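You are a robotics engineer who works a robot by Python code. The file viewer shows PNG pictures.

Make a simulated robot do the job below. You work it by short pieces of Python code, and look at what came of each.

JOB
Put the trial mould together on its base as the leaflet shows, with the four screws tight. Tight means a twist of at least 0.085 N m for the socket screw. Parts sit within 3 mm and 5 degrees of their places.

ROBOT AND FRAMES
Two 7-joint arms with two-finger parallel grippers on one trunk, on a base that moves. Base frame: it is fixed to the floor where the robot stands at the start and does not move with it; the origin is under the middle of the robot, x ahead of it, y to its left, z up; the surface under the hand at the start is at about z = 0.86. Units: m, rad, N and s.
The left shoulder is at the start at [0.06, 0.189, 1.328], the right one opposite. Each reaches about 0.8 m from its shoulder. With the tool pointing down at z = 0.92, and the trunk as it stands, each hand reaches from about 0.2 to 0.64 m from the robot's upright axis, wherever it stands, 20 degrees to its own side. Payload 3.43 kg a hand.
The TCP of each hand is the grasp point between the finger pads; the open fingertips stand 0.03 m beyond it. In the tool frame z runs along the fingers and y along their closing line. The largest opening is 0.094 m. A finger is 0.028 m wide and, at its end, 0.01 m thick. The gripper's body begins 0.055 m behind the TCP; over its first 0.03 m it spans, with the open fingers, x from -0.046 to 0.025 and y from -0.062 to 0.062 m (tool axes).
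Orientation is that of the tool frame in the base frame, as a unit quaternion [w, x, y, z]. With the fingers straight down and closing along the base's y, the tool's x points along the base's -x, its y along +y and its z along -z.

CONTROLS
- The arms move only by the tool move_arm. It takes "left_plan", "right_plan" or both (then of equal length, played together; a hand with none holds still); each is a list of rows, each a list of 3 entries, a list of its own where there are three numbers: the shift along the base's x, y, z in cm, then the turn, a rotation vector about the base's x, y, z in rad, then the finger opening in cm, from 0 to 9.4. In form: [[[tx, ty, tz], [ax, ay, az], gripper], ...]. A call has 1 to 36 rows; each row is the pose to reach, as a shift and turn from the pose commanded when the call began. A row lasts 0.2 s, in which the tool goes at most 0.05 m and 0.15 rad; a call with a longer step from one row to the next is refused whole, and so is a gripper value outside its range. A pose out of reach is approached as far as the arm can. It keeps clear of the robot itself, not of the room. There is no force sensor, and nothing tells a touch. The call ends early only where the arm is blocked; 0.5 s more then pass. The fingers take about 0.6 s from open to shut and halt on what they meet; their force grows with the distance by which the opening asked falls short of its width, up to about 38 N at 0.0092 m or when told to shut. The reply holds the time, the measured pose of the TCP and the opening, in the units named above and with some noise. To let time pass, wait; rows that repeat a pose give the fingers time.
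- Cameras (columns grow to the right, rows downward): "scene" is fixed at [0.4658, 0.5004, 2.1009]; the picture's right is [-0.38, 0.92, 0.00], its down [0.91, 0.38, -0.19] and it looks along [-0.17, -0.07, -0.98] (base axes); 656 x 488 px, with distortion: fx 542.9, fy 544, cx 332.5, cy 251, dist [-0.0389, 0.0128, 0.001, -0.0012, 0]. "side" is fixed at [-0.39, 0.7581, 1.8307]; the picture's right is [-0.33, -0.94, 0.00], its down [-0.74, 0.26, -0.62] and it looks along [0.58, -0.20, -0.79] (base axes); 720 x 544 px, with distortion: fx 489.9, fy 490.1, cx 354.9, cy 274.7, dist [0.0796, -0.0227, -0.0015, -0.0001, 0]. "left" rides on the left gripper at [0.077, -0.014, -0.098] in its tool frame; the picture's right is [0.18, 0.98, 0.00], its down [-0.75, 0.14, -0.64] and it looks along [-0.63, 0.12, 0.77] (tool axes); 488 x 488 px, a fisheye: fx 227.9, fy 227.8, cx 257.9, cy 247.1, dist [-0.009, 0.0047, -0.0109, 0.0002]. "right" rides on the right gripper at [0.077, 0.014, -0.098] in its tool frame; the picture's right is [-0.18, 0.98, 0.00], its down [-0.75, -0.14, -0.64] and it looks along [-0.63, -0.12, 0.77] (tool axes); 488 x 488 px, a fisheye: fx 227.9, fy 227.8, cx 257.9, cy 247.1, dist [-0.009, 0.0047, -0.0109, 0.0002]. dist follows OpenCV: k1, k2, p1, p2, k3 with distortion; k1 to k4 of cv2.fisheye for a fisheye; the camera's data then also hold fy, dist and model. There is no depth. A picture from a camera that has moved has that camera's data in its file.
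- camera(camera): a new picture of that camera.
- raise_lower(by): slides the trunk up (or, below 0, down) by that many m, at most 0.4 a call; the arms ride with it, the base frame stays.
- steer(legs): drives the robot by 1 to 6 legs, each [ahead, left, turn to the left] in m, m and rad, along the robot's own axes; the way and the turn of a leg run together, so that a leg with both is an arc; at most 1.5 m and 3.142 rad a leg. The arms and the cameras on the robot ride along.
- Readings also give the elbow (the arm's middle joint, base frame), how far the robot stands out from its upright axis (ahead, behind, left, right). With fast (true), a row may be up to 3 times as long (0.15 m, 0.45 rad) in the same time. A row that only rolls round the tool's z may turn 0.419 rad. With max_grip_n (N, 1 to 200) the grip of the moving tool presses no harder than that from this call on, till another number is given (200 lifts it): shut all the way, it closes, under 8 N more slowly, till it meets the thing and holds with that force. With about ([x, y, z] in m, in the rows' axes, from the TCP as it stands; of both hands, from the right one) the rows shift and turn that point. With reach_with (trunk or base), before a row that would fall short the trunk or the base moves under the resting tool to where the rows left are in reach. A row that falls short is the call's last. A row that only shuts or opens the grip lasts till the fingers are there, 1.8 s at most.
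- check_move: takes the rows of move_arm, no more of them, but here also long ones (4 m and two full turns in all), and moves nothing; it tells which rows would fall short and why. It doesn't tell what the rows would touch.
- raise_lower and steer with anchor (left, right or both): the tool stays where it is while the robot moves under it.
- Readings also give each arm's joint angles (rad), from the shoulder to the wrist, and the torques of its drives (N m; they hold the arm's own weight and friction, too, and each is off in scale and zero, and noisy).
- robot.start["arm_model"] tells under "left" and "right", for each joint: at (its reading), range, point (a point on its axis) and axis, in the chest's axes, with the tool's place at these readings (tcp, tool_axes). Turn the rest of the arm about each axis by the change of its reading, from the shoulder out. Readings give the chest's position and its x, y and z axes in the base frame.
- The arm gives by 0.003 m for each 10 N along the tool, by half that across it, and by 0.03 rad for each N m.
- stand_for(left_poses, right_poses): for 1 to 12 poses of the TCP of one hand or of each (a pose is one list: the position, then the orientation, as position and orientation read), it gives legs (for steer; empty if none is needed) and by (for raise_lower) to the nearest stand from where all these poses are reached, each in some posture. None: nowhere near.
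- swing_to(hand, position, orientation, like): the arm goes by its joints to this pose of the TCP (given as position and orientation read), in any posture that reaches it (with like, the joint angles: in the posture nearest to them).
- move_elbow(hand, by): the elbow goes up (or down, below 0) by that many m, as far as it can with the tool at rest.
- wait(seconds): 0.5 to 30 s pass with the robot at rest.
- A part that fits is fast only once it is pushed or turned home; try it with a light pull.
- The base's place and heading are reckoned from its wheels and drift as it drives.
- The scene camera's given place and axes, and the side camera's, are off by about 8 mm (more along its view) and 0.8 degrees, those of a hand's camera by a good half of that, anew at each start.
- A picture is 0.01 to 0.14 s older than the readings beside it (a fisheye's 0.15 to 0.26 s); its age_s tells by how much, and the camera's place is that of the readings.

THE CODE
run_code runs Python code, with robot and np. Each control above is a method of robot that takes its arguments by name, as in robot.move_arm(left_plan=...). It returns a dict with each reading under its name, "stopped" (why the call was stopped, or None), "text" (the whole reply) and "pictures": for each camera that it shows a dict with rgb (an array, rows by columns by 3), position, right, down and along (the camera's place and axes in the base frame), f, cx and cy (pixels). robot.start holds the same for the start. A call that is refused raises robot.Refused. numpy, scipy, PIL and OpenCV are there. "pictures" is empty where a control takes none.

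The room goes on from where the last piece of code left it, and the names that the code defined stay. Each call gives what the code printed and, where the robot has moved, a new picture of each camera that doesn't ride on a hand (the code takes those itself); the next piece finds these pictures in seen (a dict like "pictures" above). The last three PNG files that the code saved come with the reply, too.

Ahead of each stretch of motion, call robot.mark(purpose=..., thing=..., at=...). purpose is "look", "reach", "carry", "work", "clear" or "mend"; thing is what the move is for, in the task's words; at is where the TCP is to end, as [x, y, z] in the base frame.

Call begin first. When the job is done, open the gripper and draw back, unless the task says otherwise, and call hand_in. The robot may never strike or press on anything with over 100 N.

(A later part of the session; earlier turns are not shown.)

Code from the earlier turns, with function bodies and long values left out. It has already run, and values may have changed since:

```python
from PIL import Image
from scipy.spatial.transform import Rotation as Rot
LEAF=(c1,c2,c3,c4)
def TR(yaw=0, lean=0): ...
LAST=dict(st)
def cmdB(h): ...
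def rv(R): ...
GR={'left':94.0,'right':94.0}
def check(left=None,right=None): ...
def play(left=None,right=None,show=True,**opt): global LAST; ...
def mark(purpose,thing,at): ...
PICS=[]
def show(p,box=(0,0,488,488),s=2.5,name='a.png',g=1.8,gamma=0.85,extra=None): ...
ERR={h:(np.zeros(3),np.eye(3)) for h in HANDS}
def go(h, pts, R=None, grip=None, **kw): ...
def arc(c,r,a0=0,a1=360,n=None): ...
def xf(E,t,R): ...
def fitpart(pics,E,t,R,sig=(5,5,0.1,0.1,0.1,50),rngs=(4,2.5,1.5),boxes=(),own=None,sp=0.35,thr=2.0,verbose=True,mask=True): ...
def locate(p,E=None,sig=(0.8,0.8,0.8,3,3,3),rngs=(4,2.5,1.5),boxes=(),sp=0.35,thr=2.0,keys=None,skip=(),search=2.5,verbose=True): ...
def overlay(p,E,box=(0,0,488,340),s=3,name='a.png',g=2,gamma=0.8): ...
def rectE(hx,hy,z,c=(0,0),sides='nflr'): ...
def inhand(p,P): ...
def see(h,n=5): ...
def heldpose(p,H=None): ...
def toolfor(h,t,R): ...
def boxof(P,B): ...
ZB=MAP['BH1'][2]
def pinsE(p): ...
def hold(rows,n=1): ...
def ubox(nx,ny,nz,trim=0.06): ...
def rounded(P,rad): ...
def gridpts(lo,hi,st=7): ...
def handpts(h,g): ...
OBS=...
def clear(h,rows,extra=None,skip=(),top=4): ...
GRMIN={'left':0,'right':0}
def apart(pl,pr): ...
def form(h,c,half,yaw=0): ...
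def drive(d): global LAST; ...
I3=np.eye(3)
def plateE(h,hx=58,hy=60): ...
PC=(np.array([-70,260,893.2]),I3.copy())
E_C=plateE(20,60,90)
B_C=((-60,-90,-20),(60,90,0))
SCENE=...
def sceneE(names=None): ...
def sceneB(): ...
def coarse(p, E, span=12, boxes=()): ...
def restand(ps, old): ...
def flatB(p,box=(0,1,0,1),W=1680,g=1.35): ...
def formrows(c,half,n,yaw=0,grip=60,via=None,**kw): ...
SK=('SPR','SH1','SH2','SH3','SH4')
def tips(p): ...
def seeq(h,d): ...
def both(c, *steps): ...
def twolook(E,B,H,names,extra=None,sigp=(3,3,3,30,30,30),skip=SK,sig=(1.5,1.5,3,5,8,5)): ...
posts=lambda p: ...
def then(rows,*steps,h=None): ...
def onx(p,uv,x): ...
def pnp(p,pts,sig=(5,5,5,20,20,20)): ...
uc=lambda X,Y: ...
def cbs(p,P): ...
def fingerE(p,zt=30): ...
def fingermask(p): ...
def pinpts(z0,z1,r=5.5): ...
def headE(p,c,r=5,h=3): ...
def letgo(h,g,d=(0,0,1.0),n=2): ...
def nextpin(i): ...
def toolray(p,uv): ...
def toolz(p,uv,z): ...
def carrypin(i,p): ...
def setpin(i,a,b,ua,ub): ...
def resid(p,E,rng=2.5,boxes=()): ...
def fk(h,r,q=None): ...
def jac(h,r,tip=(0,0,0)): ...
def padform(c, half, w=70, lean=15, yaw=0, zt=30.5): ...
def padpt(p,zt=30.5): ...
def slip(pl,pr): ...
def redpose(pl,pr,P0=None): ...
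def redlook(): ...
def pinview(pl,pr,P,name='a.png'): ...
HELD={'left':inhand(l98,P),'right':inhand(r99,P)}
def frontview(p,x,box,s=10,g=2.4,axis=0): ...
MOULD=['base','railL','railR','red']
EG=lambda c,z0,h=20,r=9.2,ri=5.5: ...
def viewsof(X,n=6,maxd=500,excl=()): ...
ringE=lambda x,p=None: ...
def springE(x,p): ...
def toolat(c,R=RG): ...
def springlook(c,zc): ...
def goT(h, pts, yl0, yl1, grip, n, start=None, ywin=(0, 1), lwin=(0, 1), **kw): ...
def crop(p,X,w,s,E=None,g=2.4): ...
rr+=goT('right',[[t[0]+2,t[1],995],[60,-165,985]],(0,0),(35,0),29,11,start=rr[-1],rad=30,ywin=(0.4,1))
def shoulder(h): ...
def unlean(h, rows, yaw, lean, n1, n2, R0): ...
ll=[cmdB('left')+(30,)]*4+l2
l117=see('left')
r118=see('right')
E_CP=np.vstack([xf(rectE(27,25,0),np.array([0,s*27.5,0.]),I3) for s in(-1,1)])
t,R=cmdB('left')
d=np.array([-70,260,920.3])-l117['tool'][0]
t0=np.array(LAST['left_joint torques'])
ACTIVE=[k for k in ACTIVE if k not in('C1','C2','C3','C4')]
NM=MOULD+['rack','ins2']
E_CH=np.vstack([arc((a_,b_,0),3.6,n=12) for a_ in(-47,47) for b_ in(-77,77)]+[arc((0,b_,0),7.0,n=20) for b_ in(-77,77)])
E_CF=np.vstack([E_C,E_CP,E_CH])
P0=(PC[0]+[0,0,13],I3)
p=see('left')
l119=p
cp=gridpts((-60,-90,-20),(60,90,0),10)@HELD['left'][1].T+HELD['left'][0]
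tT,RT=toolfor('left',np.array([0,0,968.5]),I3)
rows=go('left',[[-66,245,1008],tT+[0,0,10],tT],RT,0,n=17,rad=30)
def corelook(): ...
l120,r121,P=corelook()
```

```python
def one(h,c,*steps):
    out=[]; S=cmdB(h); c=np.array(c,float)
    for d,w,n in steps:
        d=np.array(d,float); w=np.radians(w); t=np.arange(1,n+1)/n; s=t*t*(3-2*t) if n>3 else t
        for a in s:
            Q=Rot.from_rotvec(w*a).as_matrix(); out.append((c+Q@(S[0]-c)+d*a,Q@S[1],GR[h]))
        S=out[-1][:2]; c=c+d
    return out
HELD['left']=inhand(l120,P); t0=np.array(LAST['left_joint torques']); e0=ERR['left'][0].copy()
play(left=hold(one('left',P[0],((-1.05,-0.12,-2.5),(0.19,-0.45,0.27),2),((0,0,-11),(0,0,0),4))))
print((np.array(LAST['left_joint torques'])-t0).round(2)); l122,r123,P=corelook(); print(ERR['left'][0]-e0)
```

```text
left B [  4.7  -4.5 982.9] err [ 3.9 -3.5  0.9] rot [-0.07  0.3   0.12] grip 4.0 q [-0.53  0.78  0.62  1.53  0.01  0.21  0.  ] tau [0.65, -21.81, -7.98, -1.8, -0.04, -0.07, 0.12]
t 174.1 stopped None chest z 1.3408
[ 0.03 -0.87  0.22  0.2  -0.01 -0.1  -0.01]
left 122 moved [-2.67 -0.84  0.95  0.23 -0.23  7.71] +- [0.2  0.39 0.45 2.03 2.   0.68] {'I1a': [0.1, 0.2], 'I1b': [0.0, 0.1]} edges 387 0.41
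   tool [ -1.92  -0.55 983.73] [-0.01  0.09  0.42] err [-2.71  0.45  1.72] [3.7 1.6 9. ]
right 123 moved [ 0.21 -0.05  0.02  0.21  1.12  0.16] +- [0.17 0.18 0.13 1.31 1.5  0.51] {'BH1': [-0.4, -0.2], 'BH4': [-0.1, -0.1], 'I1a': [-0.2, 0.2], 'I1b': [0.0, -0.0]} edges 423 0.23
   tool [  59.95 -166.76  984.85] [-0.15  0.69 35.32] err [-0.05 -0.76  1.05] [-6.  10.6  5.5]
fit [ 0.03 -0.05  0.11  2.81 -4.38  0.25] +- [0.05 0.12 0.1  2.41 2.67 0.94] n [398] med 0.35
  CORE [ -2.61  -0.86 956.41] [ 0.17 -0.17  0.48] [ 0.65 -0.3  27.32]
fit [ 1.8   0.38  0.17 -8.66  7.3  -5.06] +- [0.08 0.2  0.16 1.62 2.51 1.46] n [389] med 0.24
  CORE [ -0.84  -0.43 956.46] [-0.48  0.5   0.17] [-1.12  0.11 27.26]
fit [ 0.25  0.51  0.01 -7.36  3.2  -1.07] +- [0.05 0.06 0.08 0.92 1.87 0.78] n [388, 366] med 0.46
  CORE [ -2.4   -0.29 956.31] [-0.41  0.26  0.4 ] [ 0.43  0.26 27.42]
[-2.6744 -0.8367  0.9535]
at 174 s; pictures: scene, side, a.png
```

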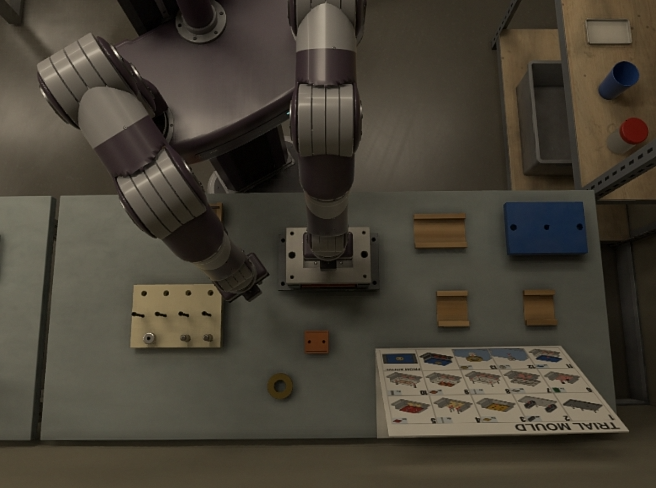

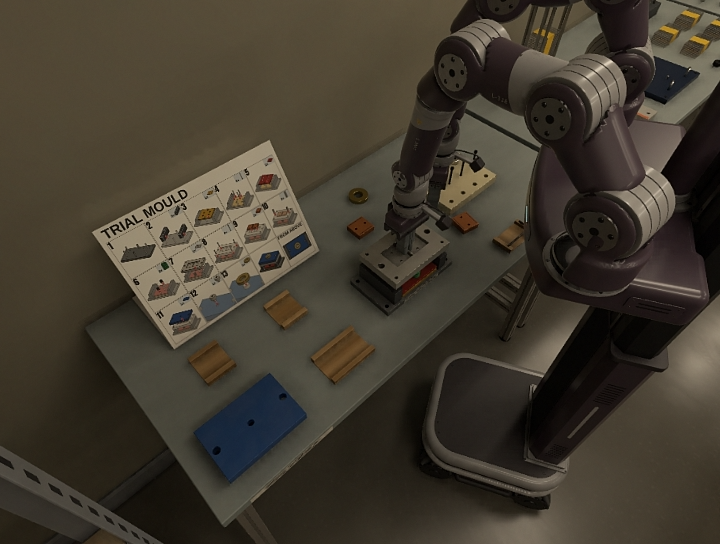

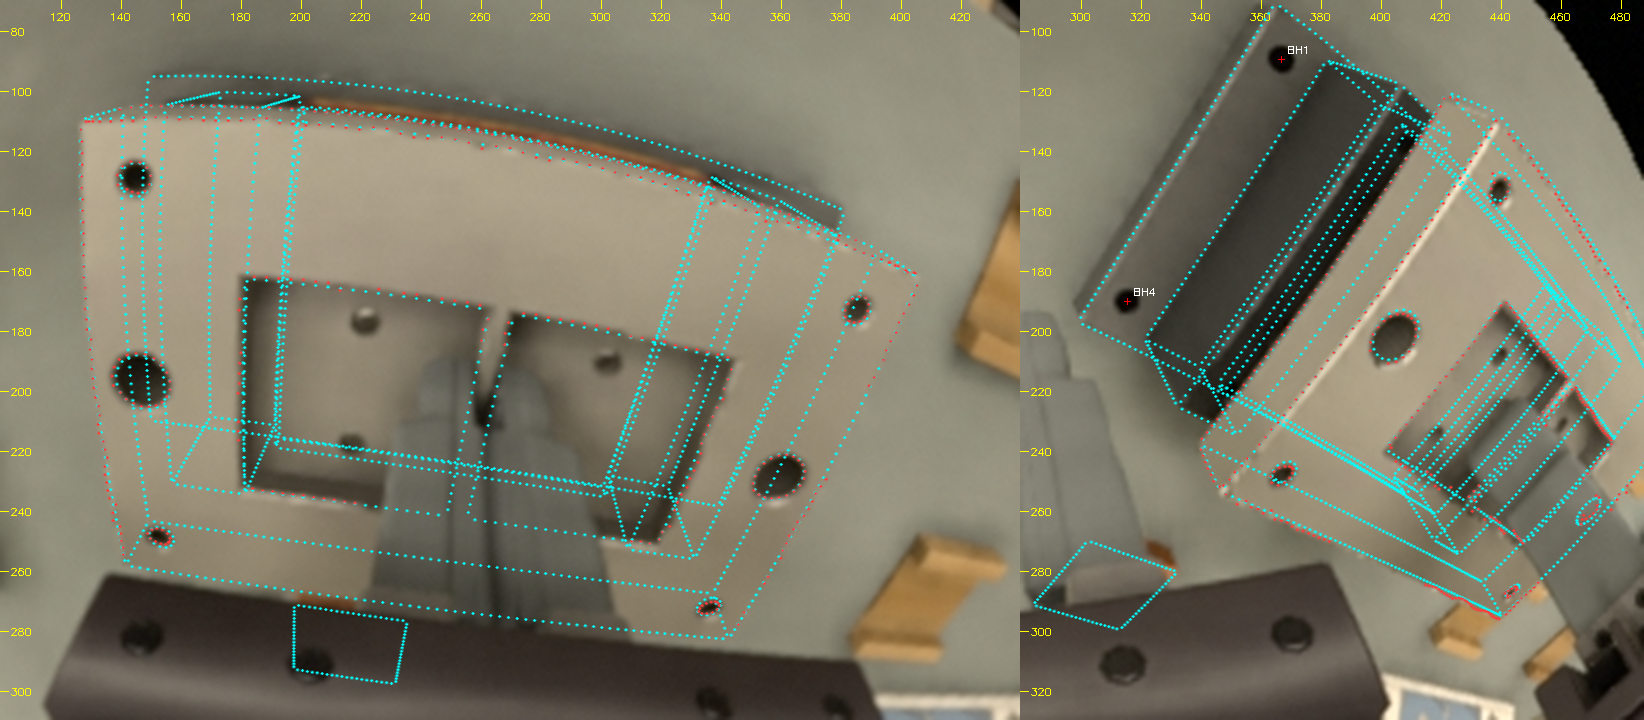

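```python
ERR['left']=(np.array([-0.9,0.9,1.7]),Rot.from_rotvec([0.001,0.004,0.004]).as_matrix()); t0=np.array(LAST['left_joint torques'])
play(left=hold(one('left',[-0.8,-0.4,956.4],((0.7,0.35,-10),(0.25,-0.2,-0.12),3),((0,0,-12),(0,0,0),5))))
print((np.array(LAST['left_joint torques'])-t0).round(2))
pl,pr=see('left'),see('right'); P0=(np.array([0,0,935.6]),I3); bx=sceneB()+[boxof(P0,B_C)]
locate(pr,sceneE(NM),sig=(2,2,2,5,5,5),boxes=bx,skip=SK)
P=fitpart([pr],E_CF,*P0,sig=(2,2,4,20,20,20),own=B_C,boxes=sceneB()); print('  CORE',P[0].round(2),np.degrees(rv(P[1])).round(2)); l124,r125=pl,pr
pl['edgepts']=[]
Image.fromarray(np.hstack([show(pl,(160,130,360,280),5,None,2.2,0.8),overlay(pr,xf(E_CF,*P),(290,90,480,240),5,None,g=2.0)])).save('a.png')
```

```text
left B [  5.5  -3.9 964.9] err [ 4.1 -3.2  4.9] rot [0.25 0.38 0.36] grip 4.0 q [-0.54  0.84  0.62  1.48 -0.03  0.19  0.04] tau [0.7, -17.0, -6.02, -1.45, -0.18, -0.66, 0.31]
t 176.0 stopped None chest z 1.3419
[ 0.05  4.81  1.96  0.35 -0.14 -0.59  0.19]
right 125 moved [-1.04 -0.36 -0.03  1.01 -3.95  0.49] +- [0.17 0.18 0.13 1.29 1.47 0.52] {'BH1': [-0.1, -0.1], 'BH4': [-0.0, 0.0], 'I1a': [-0.1, 0.1], 'I1b': [0.0, -0.0]} edges 416 0.17
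   tool [  58.91 -167.12  984.82] [-0.16  0.46 35.34] err [-1.09 -1.12  1.02] [-5.   6.7  6. ]
fit [-0.03  0.03  1.41 -0.89  4.64  3.02] +- [0.08 0.19 0.17 1.62 2.71 1.34] n [452] med 0.27
  CORE [ -0.03   0.03 937.01] [-0.05  0.27  0.17]
at 176 s; pictures: scene, side, a.png
```

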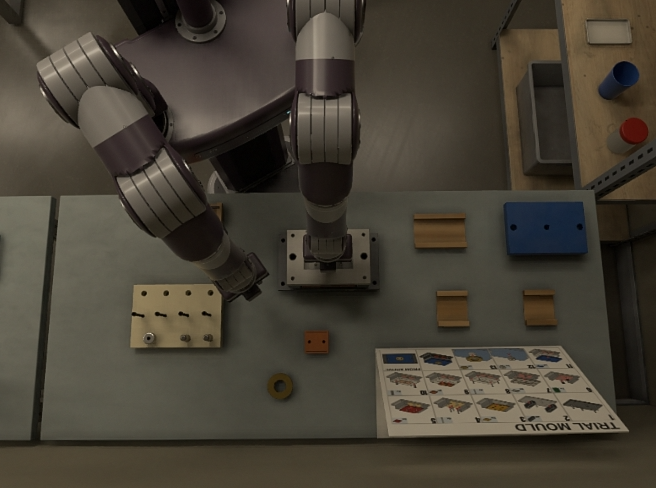

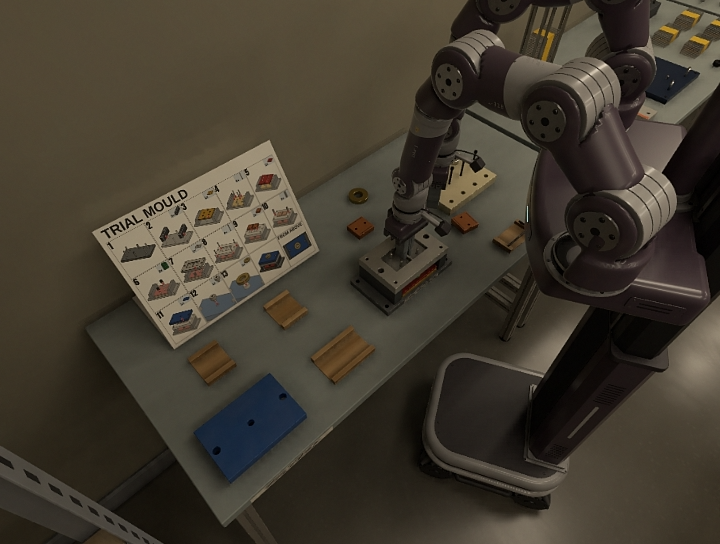

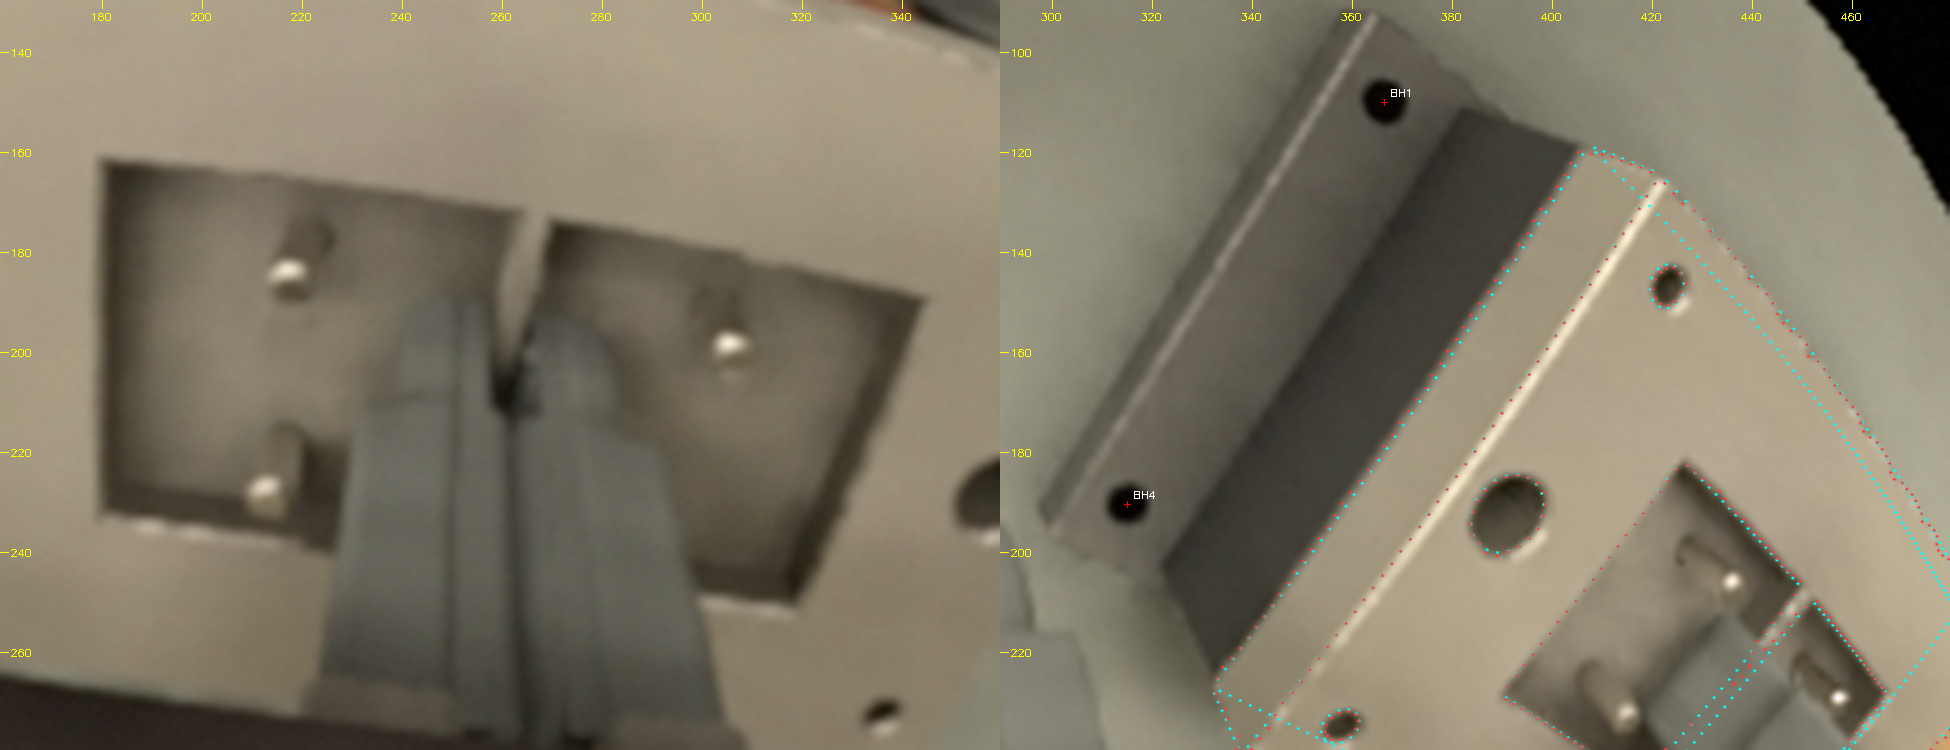

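```python
Image.fromarray(np.vstack([np.hstack([frontview(p,-90,(-20,20,900,945),15,g=2.6,axis=1) for p in(r118,r123,r125)]),np.hstack([frontview(p,-90,(-20,20,850,885),15,g=2.6,axis=1) for p in(r118,r123,r125)])])).save('a.png')
```

```text
at 176 s; pictures: a.png
```

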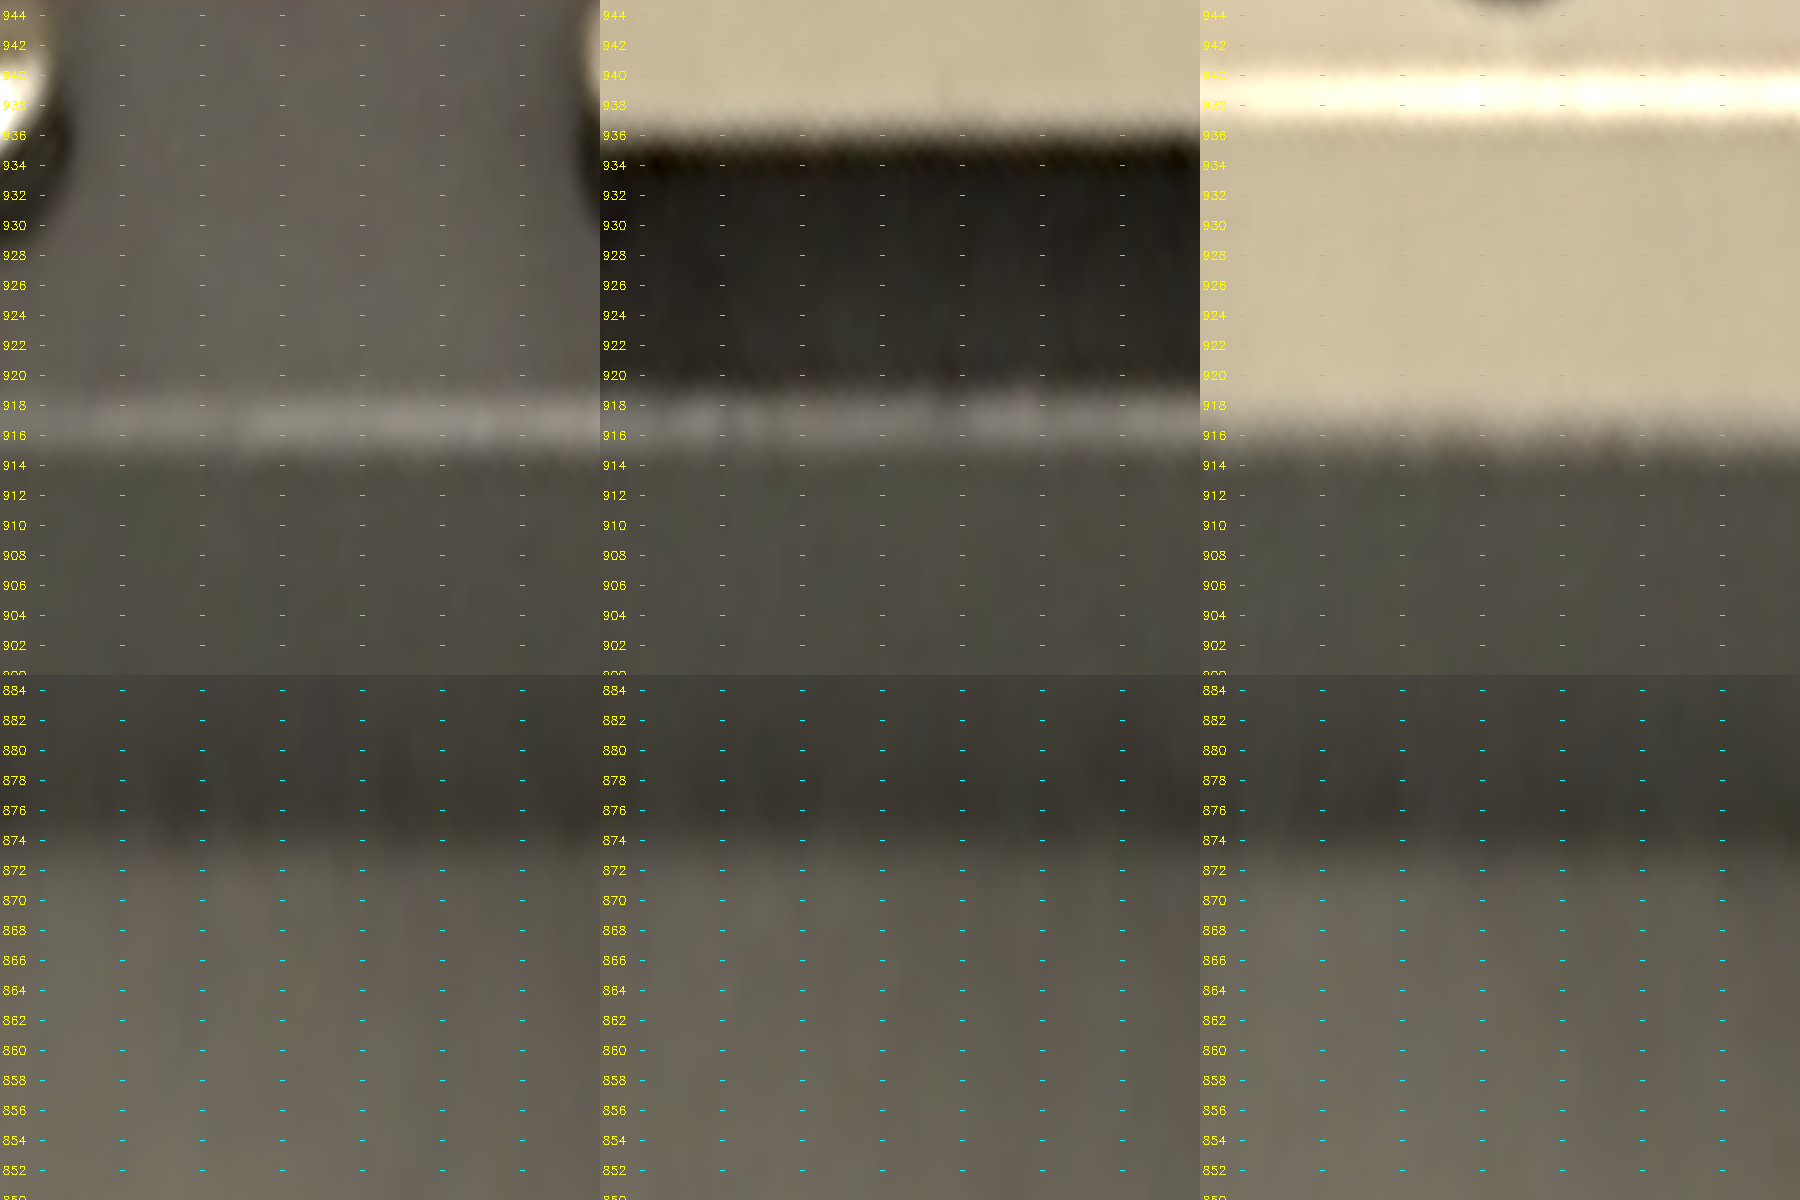

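```python
PCM=(np.array([0,0,937.0]),I3); ZC=937.0; SCENE['core']=(PCM,E_CF,B_C); OBS['core']=((-60,-90,915),(60,90,937)); MOULD=['base','railL','railR','red','core']; NM=MOULD+['rack','ins2']
for k in ('sprN','sprF','postL','postR','dowL-24','dowL24','dowR-24','dowR24'): OBS.pop(k,None)
PD={p['id']:p for p in (PICS.values() if isinstance(PICS,dict) else PICS) if 'id' in p}
SC=[np.array([120.,-265-50*i]) for i in range(4)]
V=viewsof(np.r_[SC[0],937],8); print([(d,i,PD[i]['Cc'].round(0).tolist()) for d,i in V])
SE=lambda c,zt=940,r=4.5,h=5,rs=2.5: np.vstack([arc((*c,zt),r,n=14),arc((*c,zt-h),r,n=10),arc((*c,881.7),3.5,n=10)])
ims=[crop(PD[i],[*SC[0],915],40,8,SE(SC[0]),g=1.8) for d,i in V[:3]]
ims2=[crop(PD[i],[*SC[0],937.5],13,24,SE(SC[0]),g=2.6) for d,i in V[:3]]
Image.fromarray(np.hstack(ims)).save('a.png'); Image.fromarray(np.hstack(ims2)).save('b.png')
```

```text
[(144, 10, [35.0, -173.0, 1008.0]), (170, 8, [36.0, -174.0, 1053.0]), (188, 64, [-10.0, -351.0, 1041.0]), (196, 12, [36.0, -172.0, 1088.0]), (208, 121, [-13.0, -200.0, 1083.0]), (208, 123, [-13.0, -200.0, 1083.0]), (208, 125, [-15.0, -201.0, 1083.0]), (209, 118, [-14.0, -201.0, 1083.0])]
at 176 s; pictures: a.png, b.png
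```

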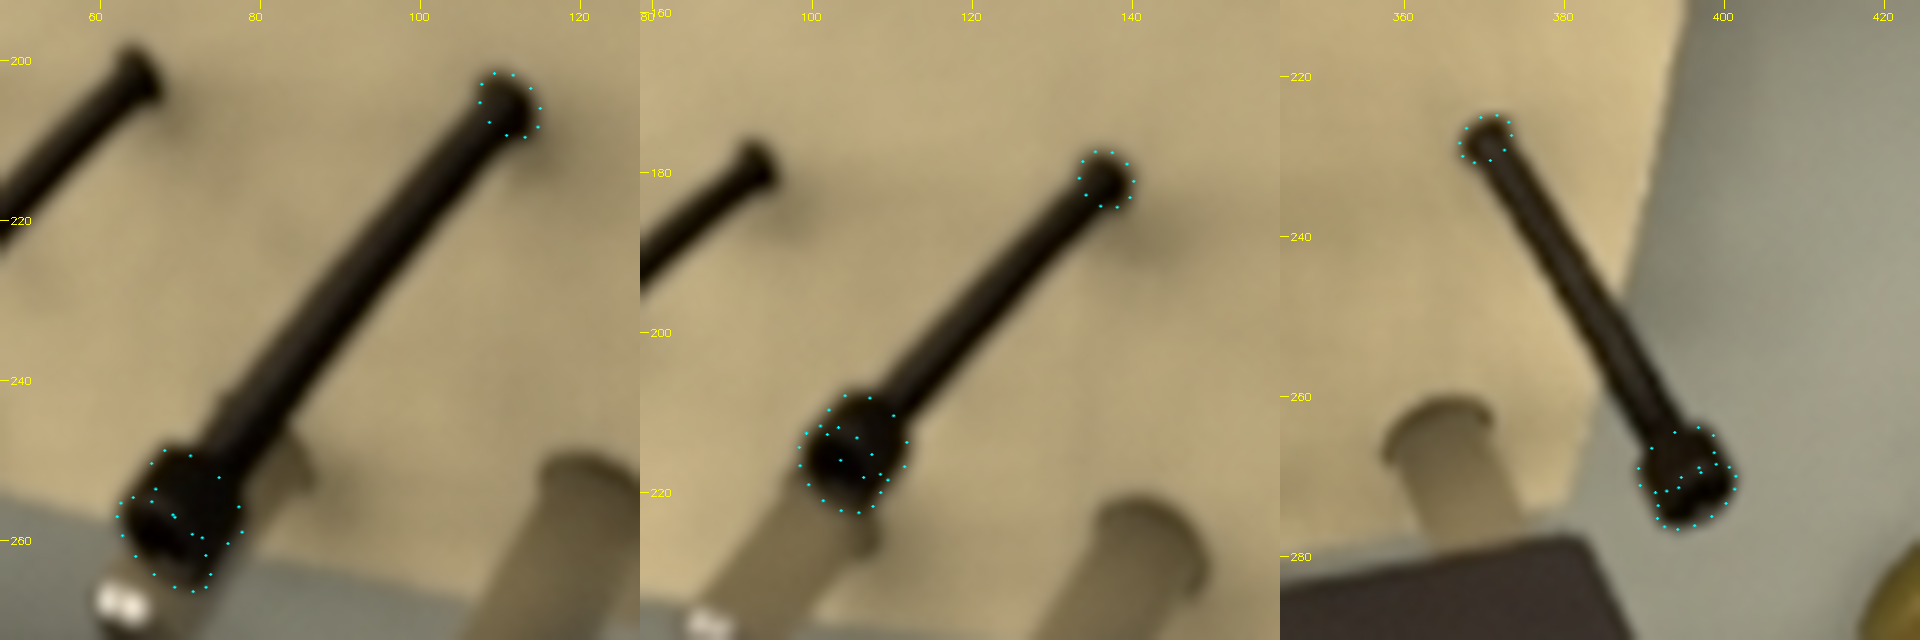

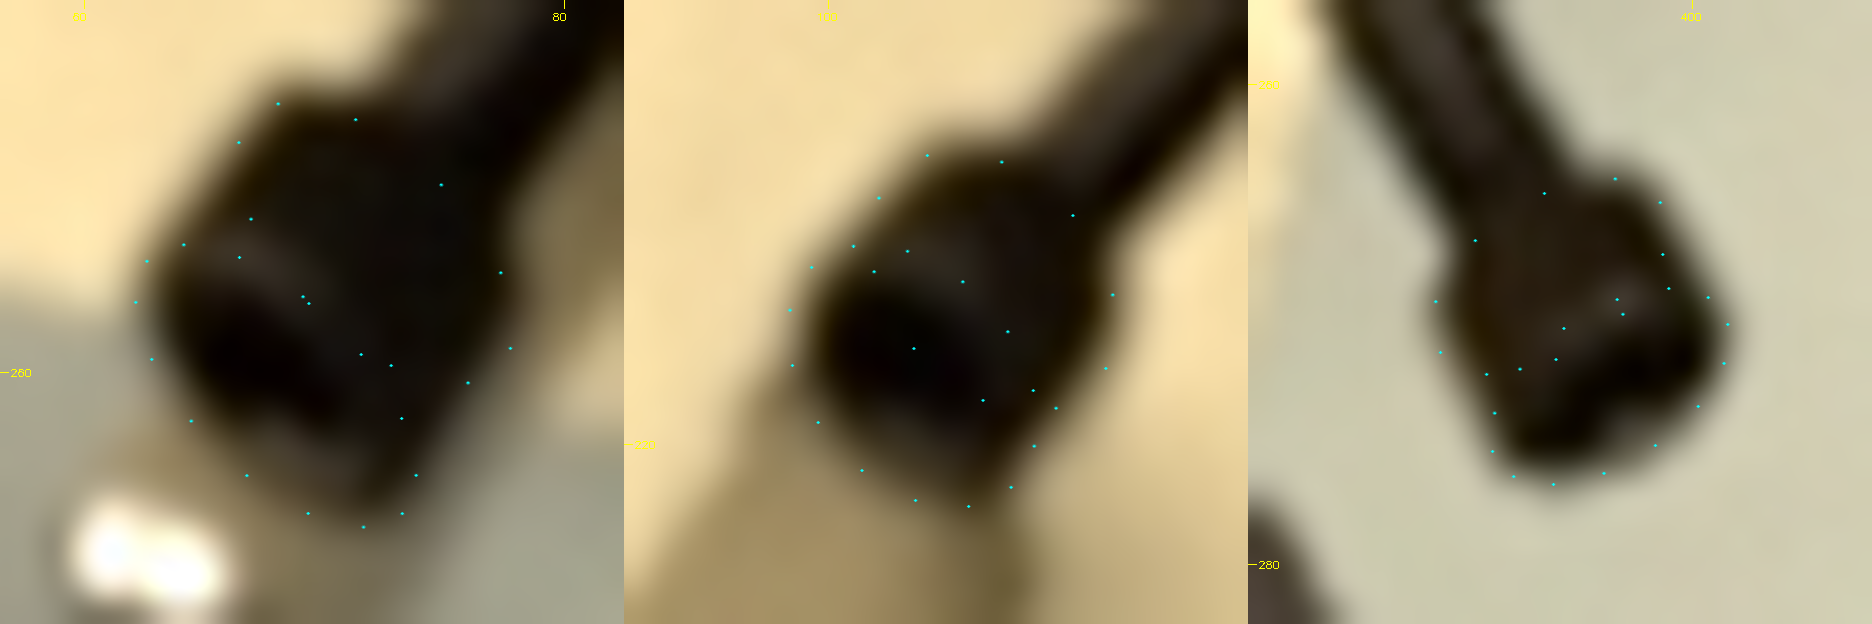

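```python
c1,c2,c3,c4=[np.array([c[0]/1.004,c[1]/1.004,(c[2]-869.4)/1.004+ZB]) for c in LEAF]; print(c1,c2,c3,c4)
def leafpt(a,b): return (c1*(1-a)+c2*a)*(1-b)+(c4*(1-a)+c3*a)*b
for nm,(a_,b_) in {'8':(0.5,0.56),'9':(0.7,0.56),'10':(0.9,0.56),'11':(0.1,0.84),'12':(0.3,0.84),'13':(0.5,0.84),'end':(0.8,0.84)}.items():
    V=viewsof(leafpt(a_,b_),4,maxd=700); print(nm,V)
V=viewsof(leafpt(0.5,0.56),4,maxd=700)
Image.fromarray(np.hstack([flatB(PD[i],(0.38,0.62,0.40,0.72),660,1.5) for d,i in V[:3]])).save('a.png')
```

```text
[ 345.887   523.0459 1119.4054] [ 342.8745  102.7289 1122.8127] [195.4804 102.2237 860.8185] [195.6706 522.2502 860.6566]
8 [(264, 79), (524, 2), (546, 12)]
9 [(289, 77), (329, 79), (471, 2)]
10 [(231, 77), (243, 27), (401, 79), (428, 2)]
11 [(150, 81), (160, 91), (224, 79), (240, 35)]
12 [(119, 89), (120, 87), (138, 91), (176, 31)]
13 [(235, 81), (239, 83), (291, 79), (398, 41)]
end [(285, 77), (292, 27), (292, 45), (301, 48)]
at 176 s; pictures: a.png
```

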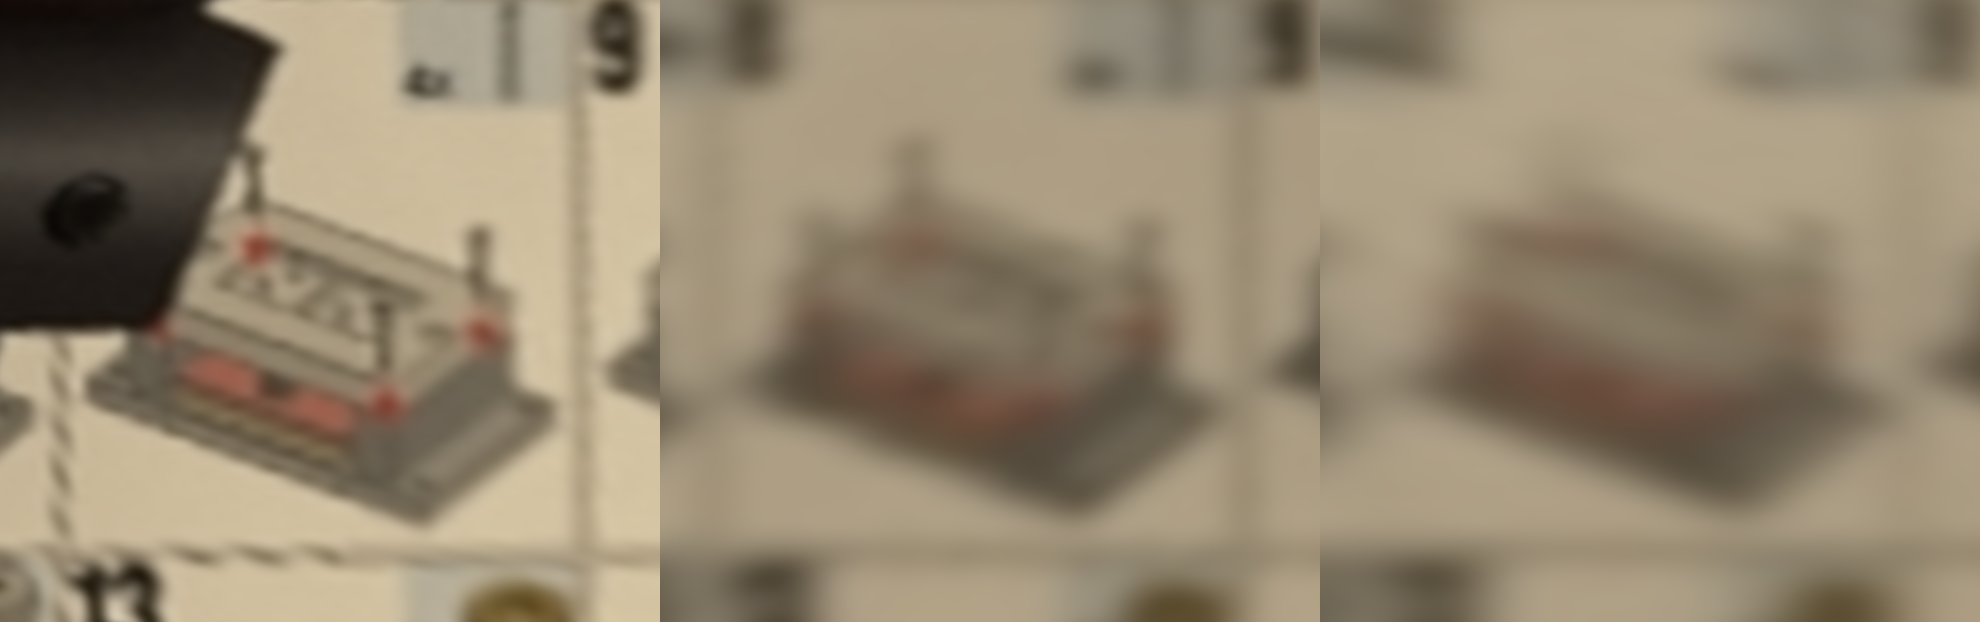

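```python
Image.fromarray(np.hstack([flatB(PD[77],(0.58,1.0,0.37,0.72),1100,1.5)[:640],flatB(PD[79],(0.58,0.82,0.37,0.72),630,1.5)[:640]])).save('a.png')
Image.fromarray(np.hstack([flatB(PD[i],b_,640,1.4)[:620] for i,b_ in((81,(0.0,0.22,0.68,1.0)),(89,(0.19,0.41,0.68,1.0)),(79,(0.39,0.61,0.68,1.0)))])).save('b.png')
Image.fromarray(flatB(PD[77],(0.56,1.0,0.68,1.0),1200,1.5)).save('c.png')
```

```text
at 176 s; pictures: a.png, b.png, c.png
```

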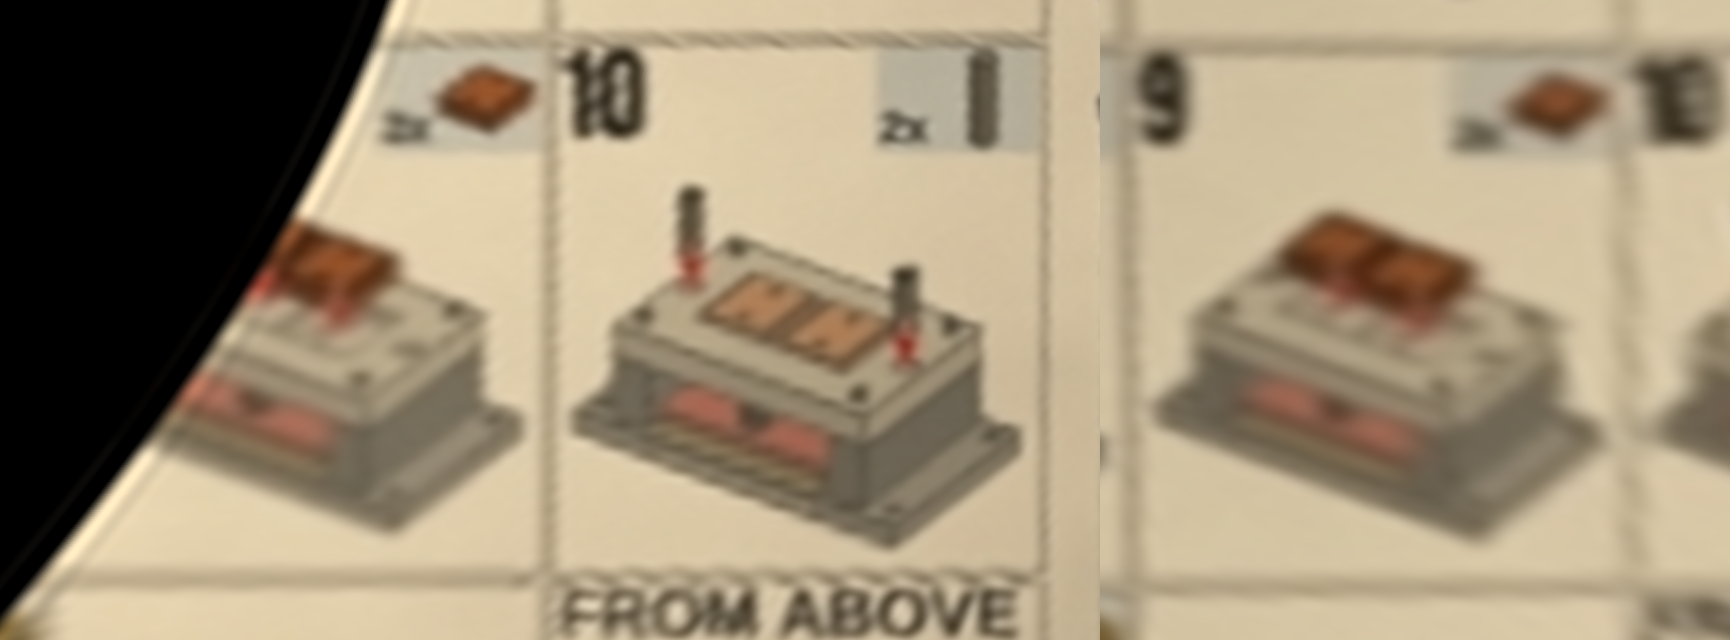

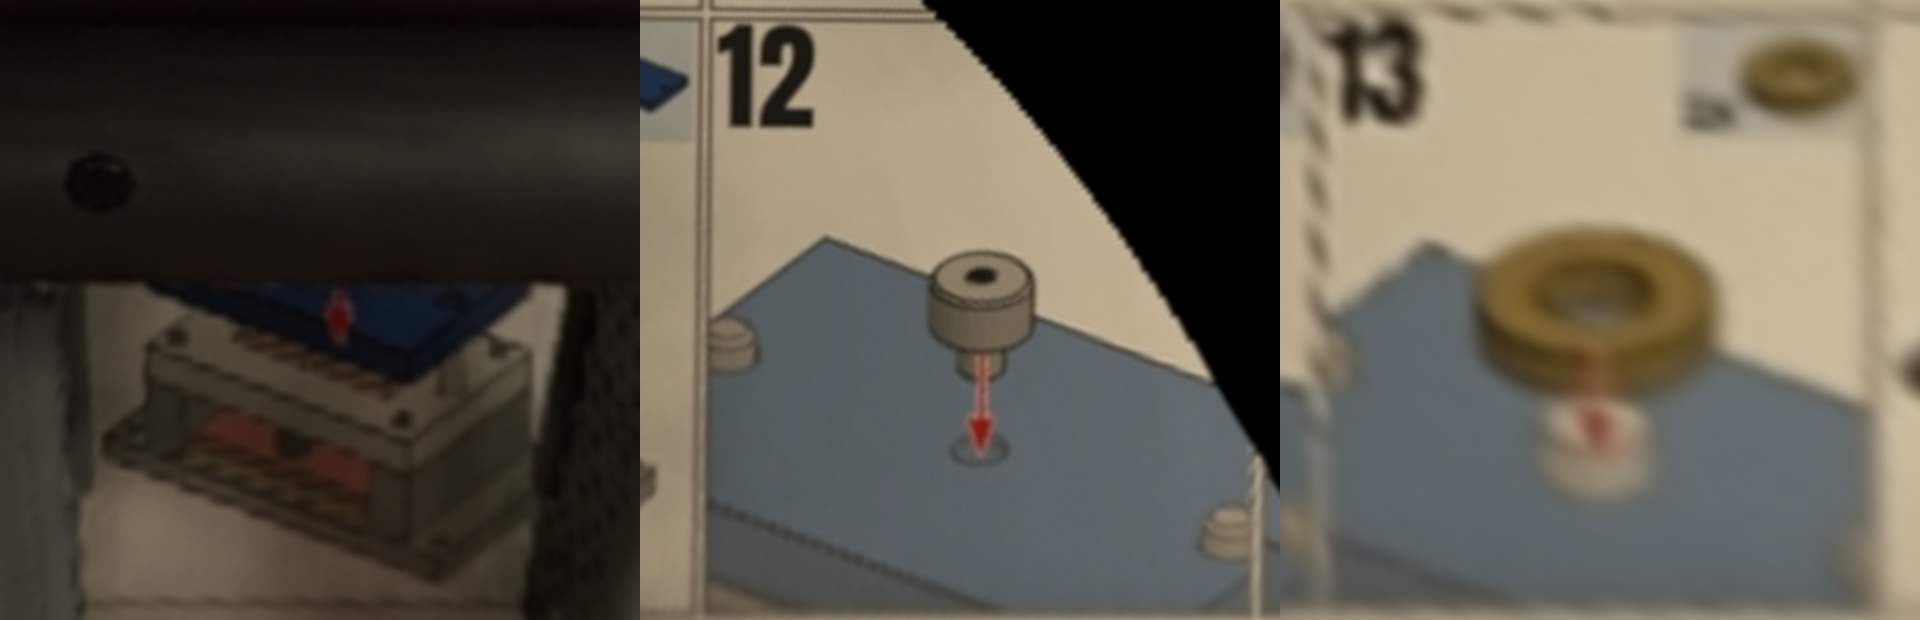

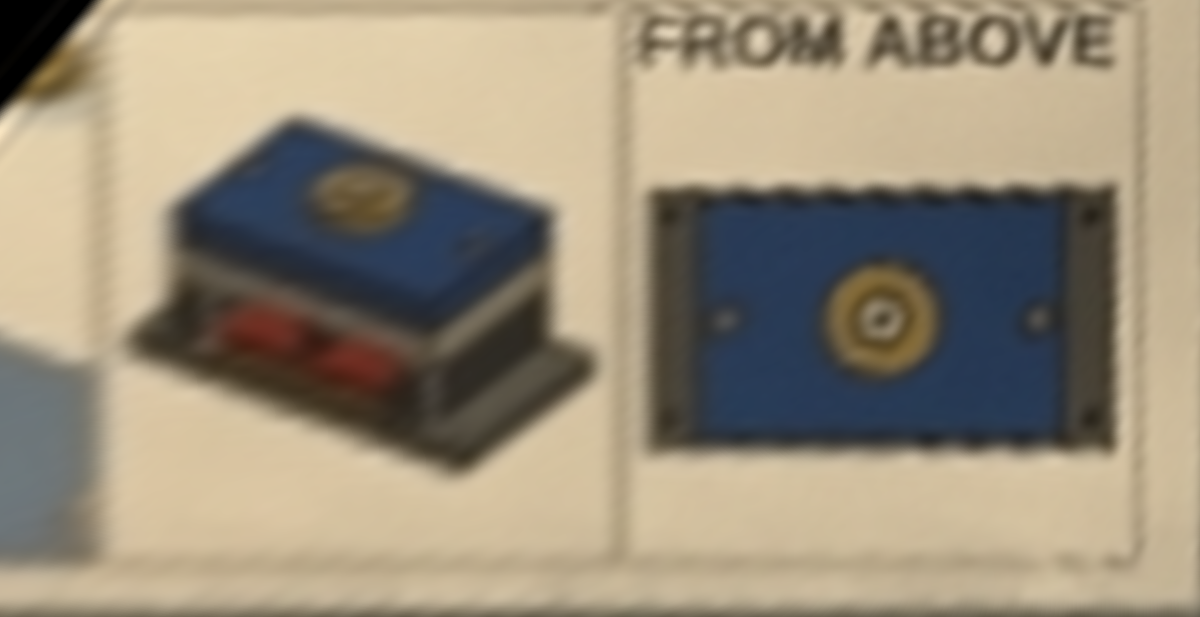

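```python
ERR['left']=(np.array([-1.0,1.0,0.5]),Rot.from_rotvec([0.0,0.002,0.004]).as_matrix()); GRMIN['left']=0
ll=letgo('left',14,(0,0,2.5))
ll+=goT('left',[[0,0,1000],[-60,275,980]],(0,0),(-40,0),30,13,start=ll[-1],rad=25,ywin=(0.3,1),gwin=(0.3,0.8))
ERR['right']=(np.array([-0.3,-0.8,1.5]),I3); YP=60; HH_=np.array([0,-0.8,28.0])
def scpre(i,yaw=YP,zc=937.2): return np.r_[SC[i],zc]-TR(yaw)@HH_
rr=[cmdB('right')+(29,)]*3+goT('right',[scpre(0)+[-8,12,25],scpre(0)],(35,0),(YP,0),24,9,rad=15,ywin=(0,0.7))
clear('left',ll[2:],skip=('core',)); clear('right',rr,top=5); check(ll,rr)
mark('reach','socket screw 1',scpre(0)); play(left=ll,right=hold(rr))
def sclook(i):
    a=see('right'); locate(a,sceneE(NM),sig=(2,2,2,5,5,5),boxes=sceneB(),skip=SK); a['edgepts']=[]
    Image.fromarray(np.hstack([overlay(a,SE(SC[i],939.7,4.4),(225,160,290,235),12,None,g=2.4),overlay(a,sceneE(NM),(0,0,488,450),2,None,g=1.6)])).save('a.png'); return a
r126=sclook(0)
l127=see('left'); locate(l127,sceneE(NM+['blue']),sig=(2,2,2,5,5,5),boxes=sceneB(),skip=SK); overlay(l127,sceneE(NM),(0,100,400,330),4,'b.png',g=2.2);
```

```text
max step 33.5 0.096
max step 19.9 0.085
left 13 rows; nearest: [('pin0', (4.9, 2)), ('pin1', (4.9, 2)), ('pin2', (7.7, 0)), ('pin3', (7.7, 0))]
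right 12 rows; nearest: [('sc0', (0.6, 10)), ('sc1', (23.0, 11)), ('gp0', (24.0, 11)), ('gp1', (40.7, 11)), ('rack', (48.7, 11))]
every row is in reach
left B [-55.  270.4 980.3] err [ 4.  -3.6  0.8] rot [-0.12 -0.08  0.27] grip 29.7 q [ 0.21  0.9   0.51  1.4   0.01  0.33 -1.44] tau [0.72, -18.31, -6.22, -1.47, -0.17, -0.21, 0.19]
right B [ 122.3 -268.8  964.3] err [ 2.7 -5.   0.6] rot [-0.36  0.    0.27] grip 24.7 q [ 0.32  0.51  1.11  1.41 -0.05  0.11 -0.8 ] tau [-0.67, -9.79, -7.22, -1.48, -0.2, -0.12, -0.01]
t 179.5 stopped None chest z 1.3392
right 126 moved [-0.71 -0.33 -0.81 -7.14 -1.93  0.77] +- [0.13 0.12 0.1  0.74 1.32 0.4 ] {'BH1': [-0.0, -0.1], 'BH4': [-0.1, -0.1], 'I1a': [-0.1, 0.2], 'I1b': [-0.0, 0.1]} edges 769 0.22
   tool [ 118.6  -264.93  964.39] [-0.43  0.11 60.04] err [-1.01 -1.13  0.69] [-7.1 -1.9  0.8]
left 127 moved [1.4  0.79 0.17 1.06 0.93 3.94] +- [0.25 0.28 0.18 1.35 2.6  0.55] {'BH2': [0.3, -0.2], 'Bl1': [-0.1, 0.4]} edges 490 0.27
   tool [-58.6  275.79 980.17] [  0.04   0.07 -39.77] err [0.4  1.79 0.67] [1.1 2.9 7.9]
at 179 s; pictures: scene, side, a.png, b.png
```

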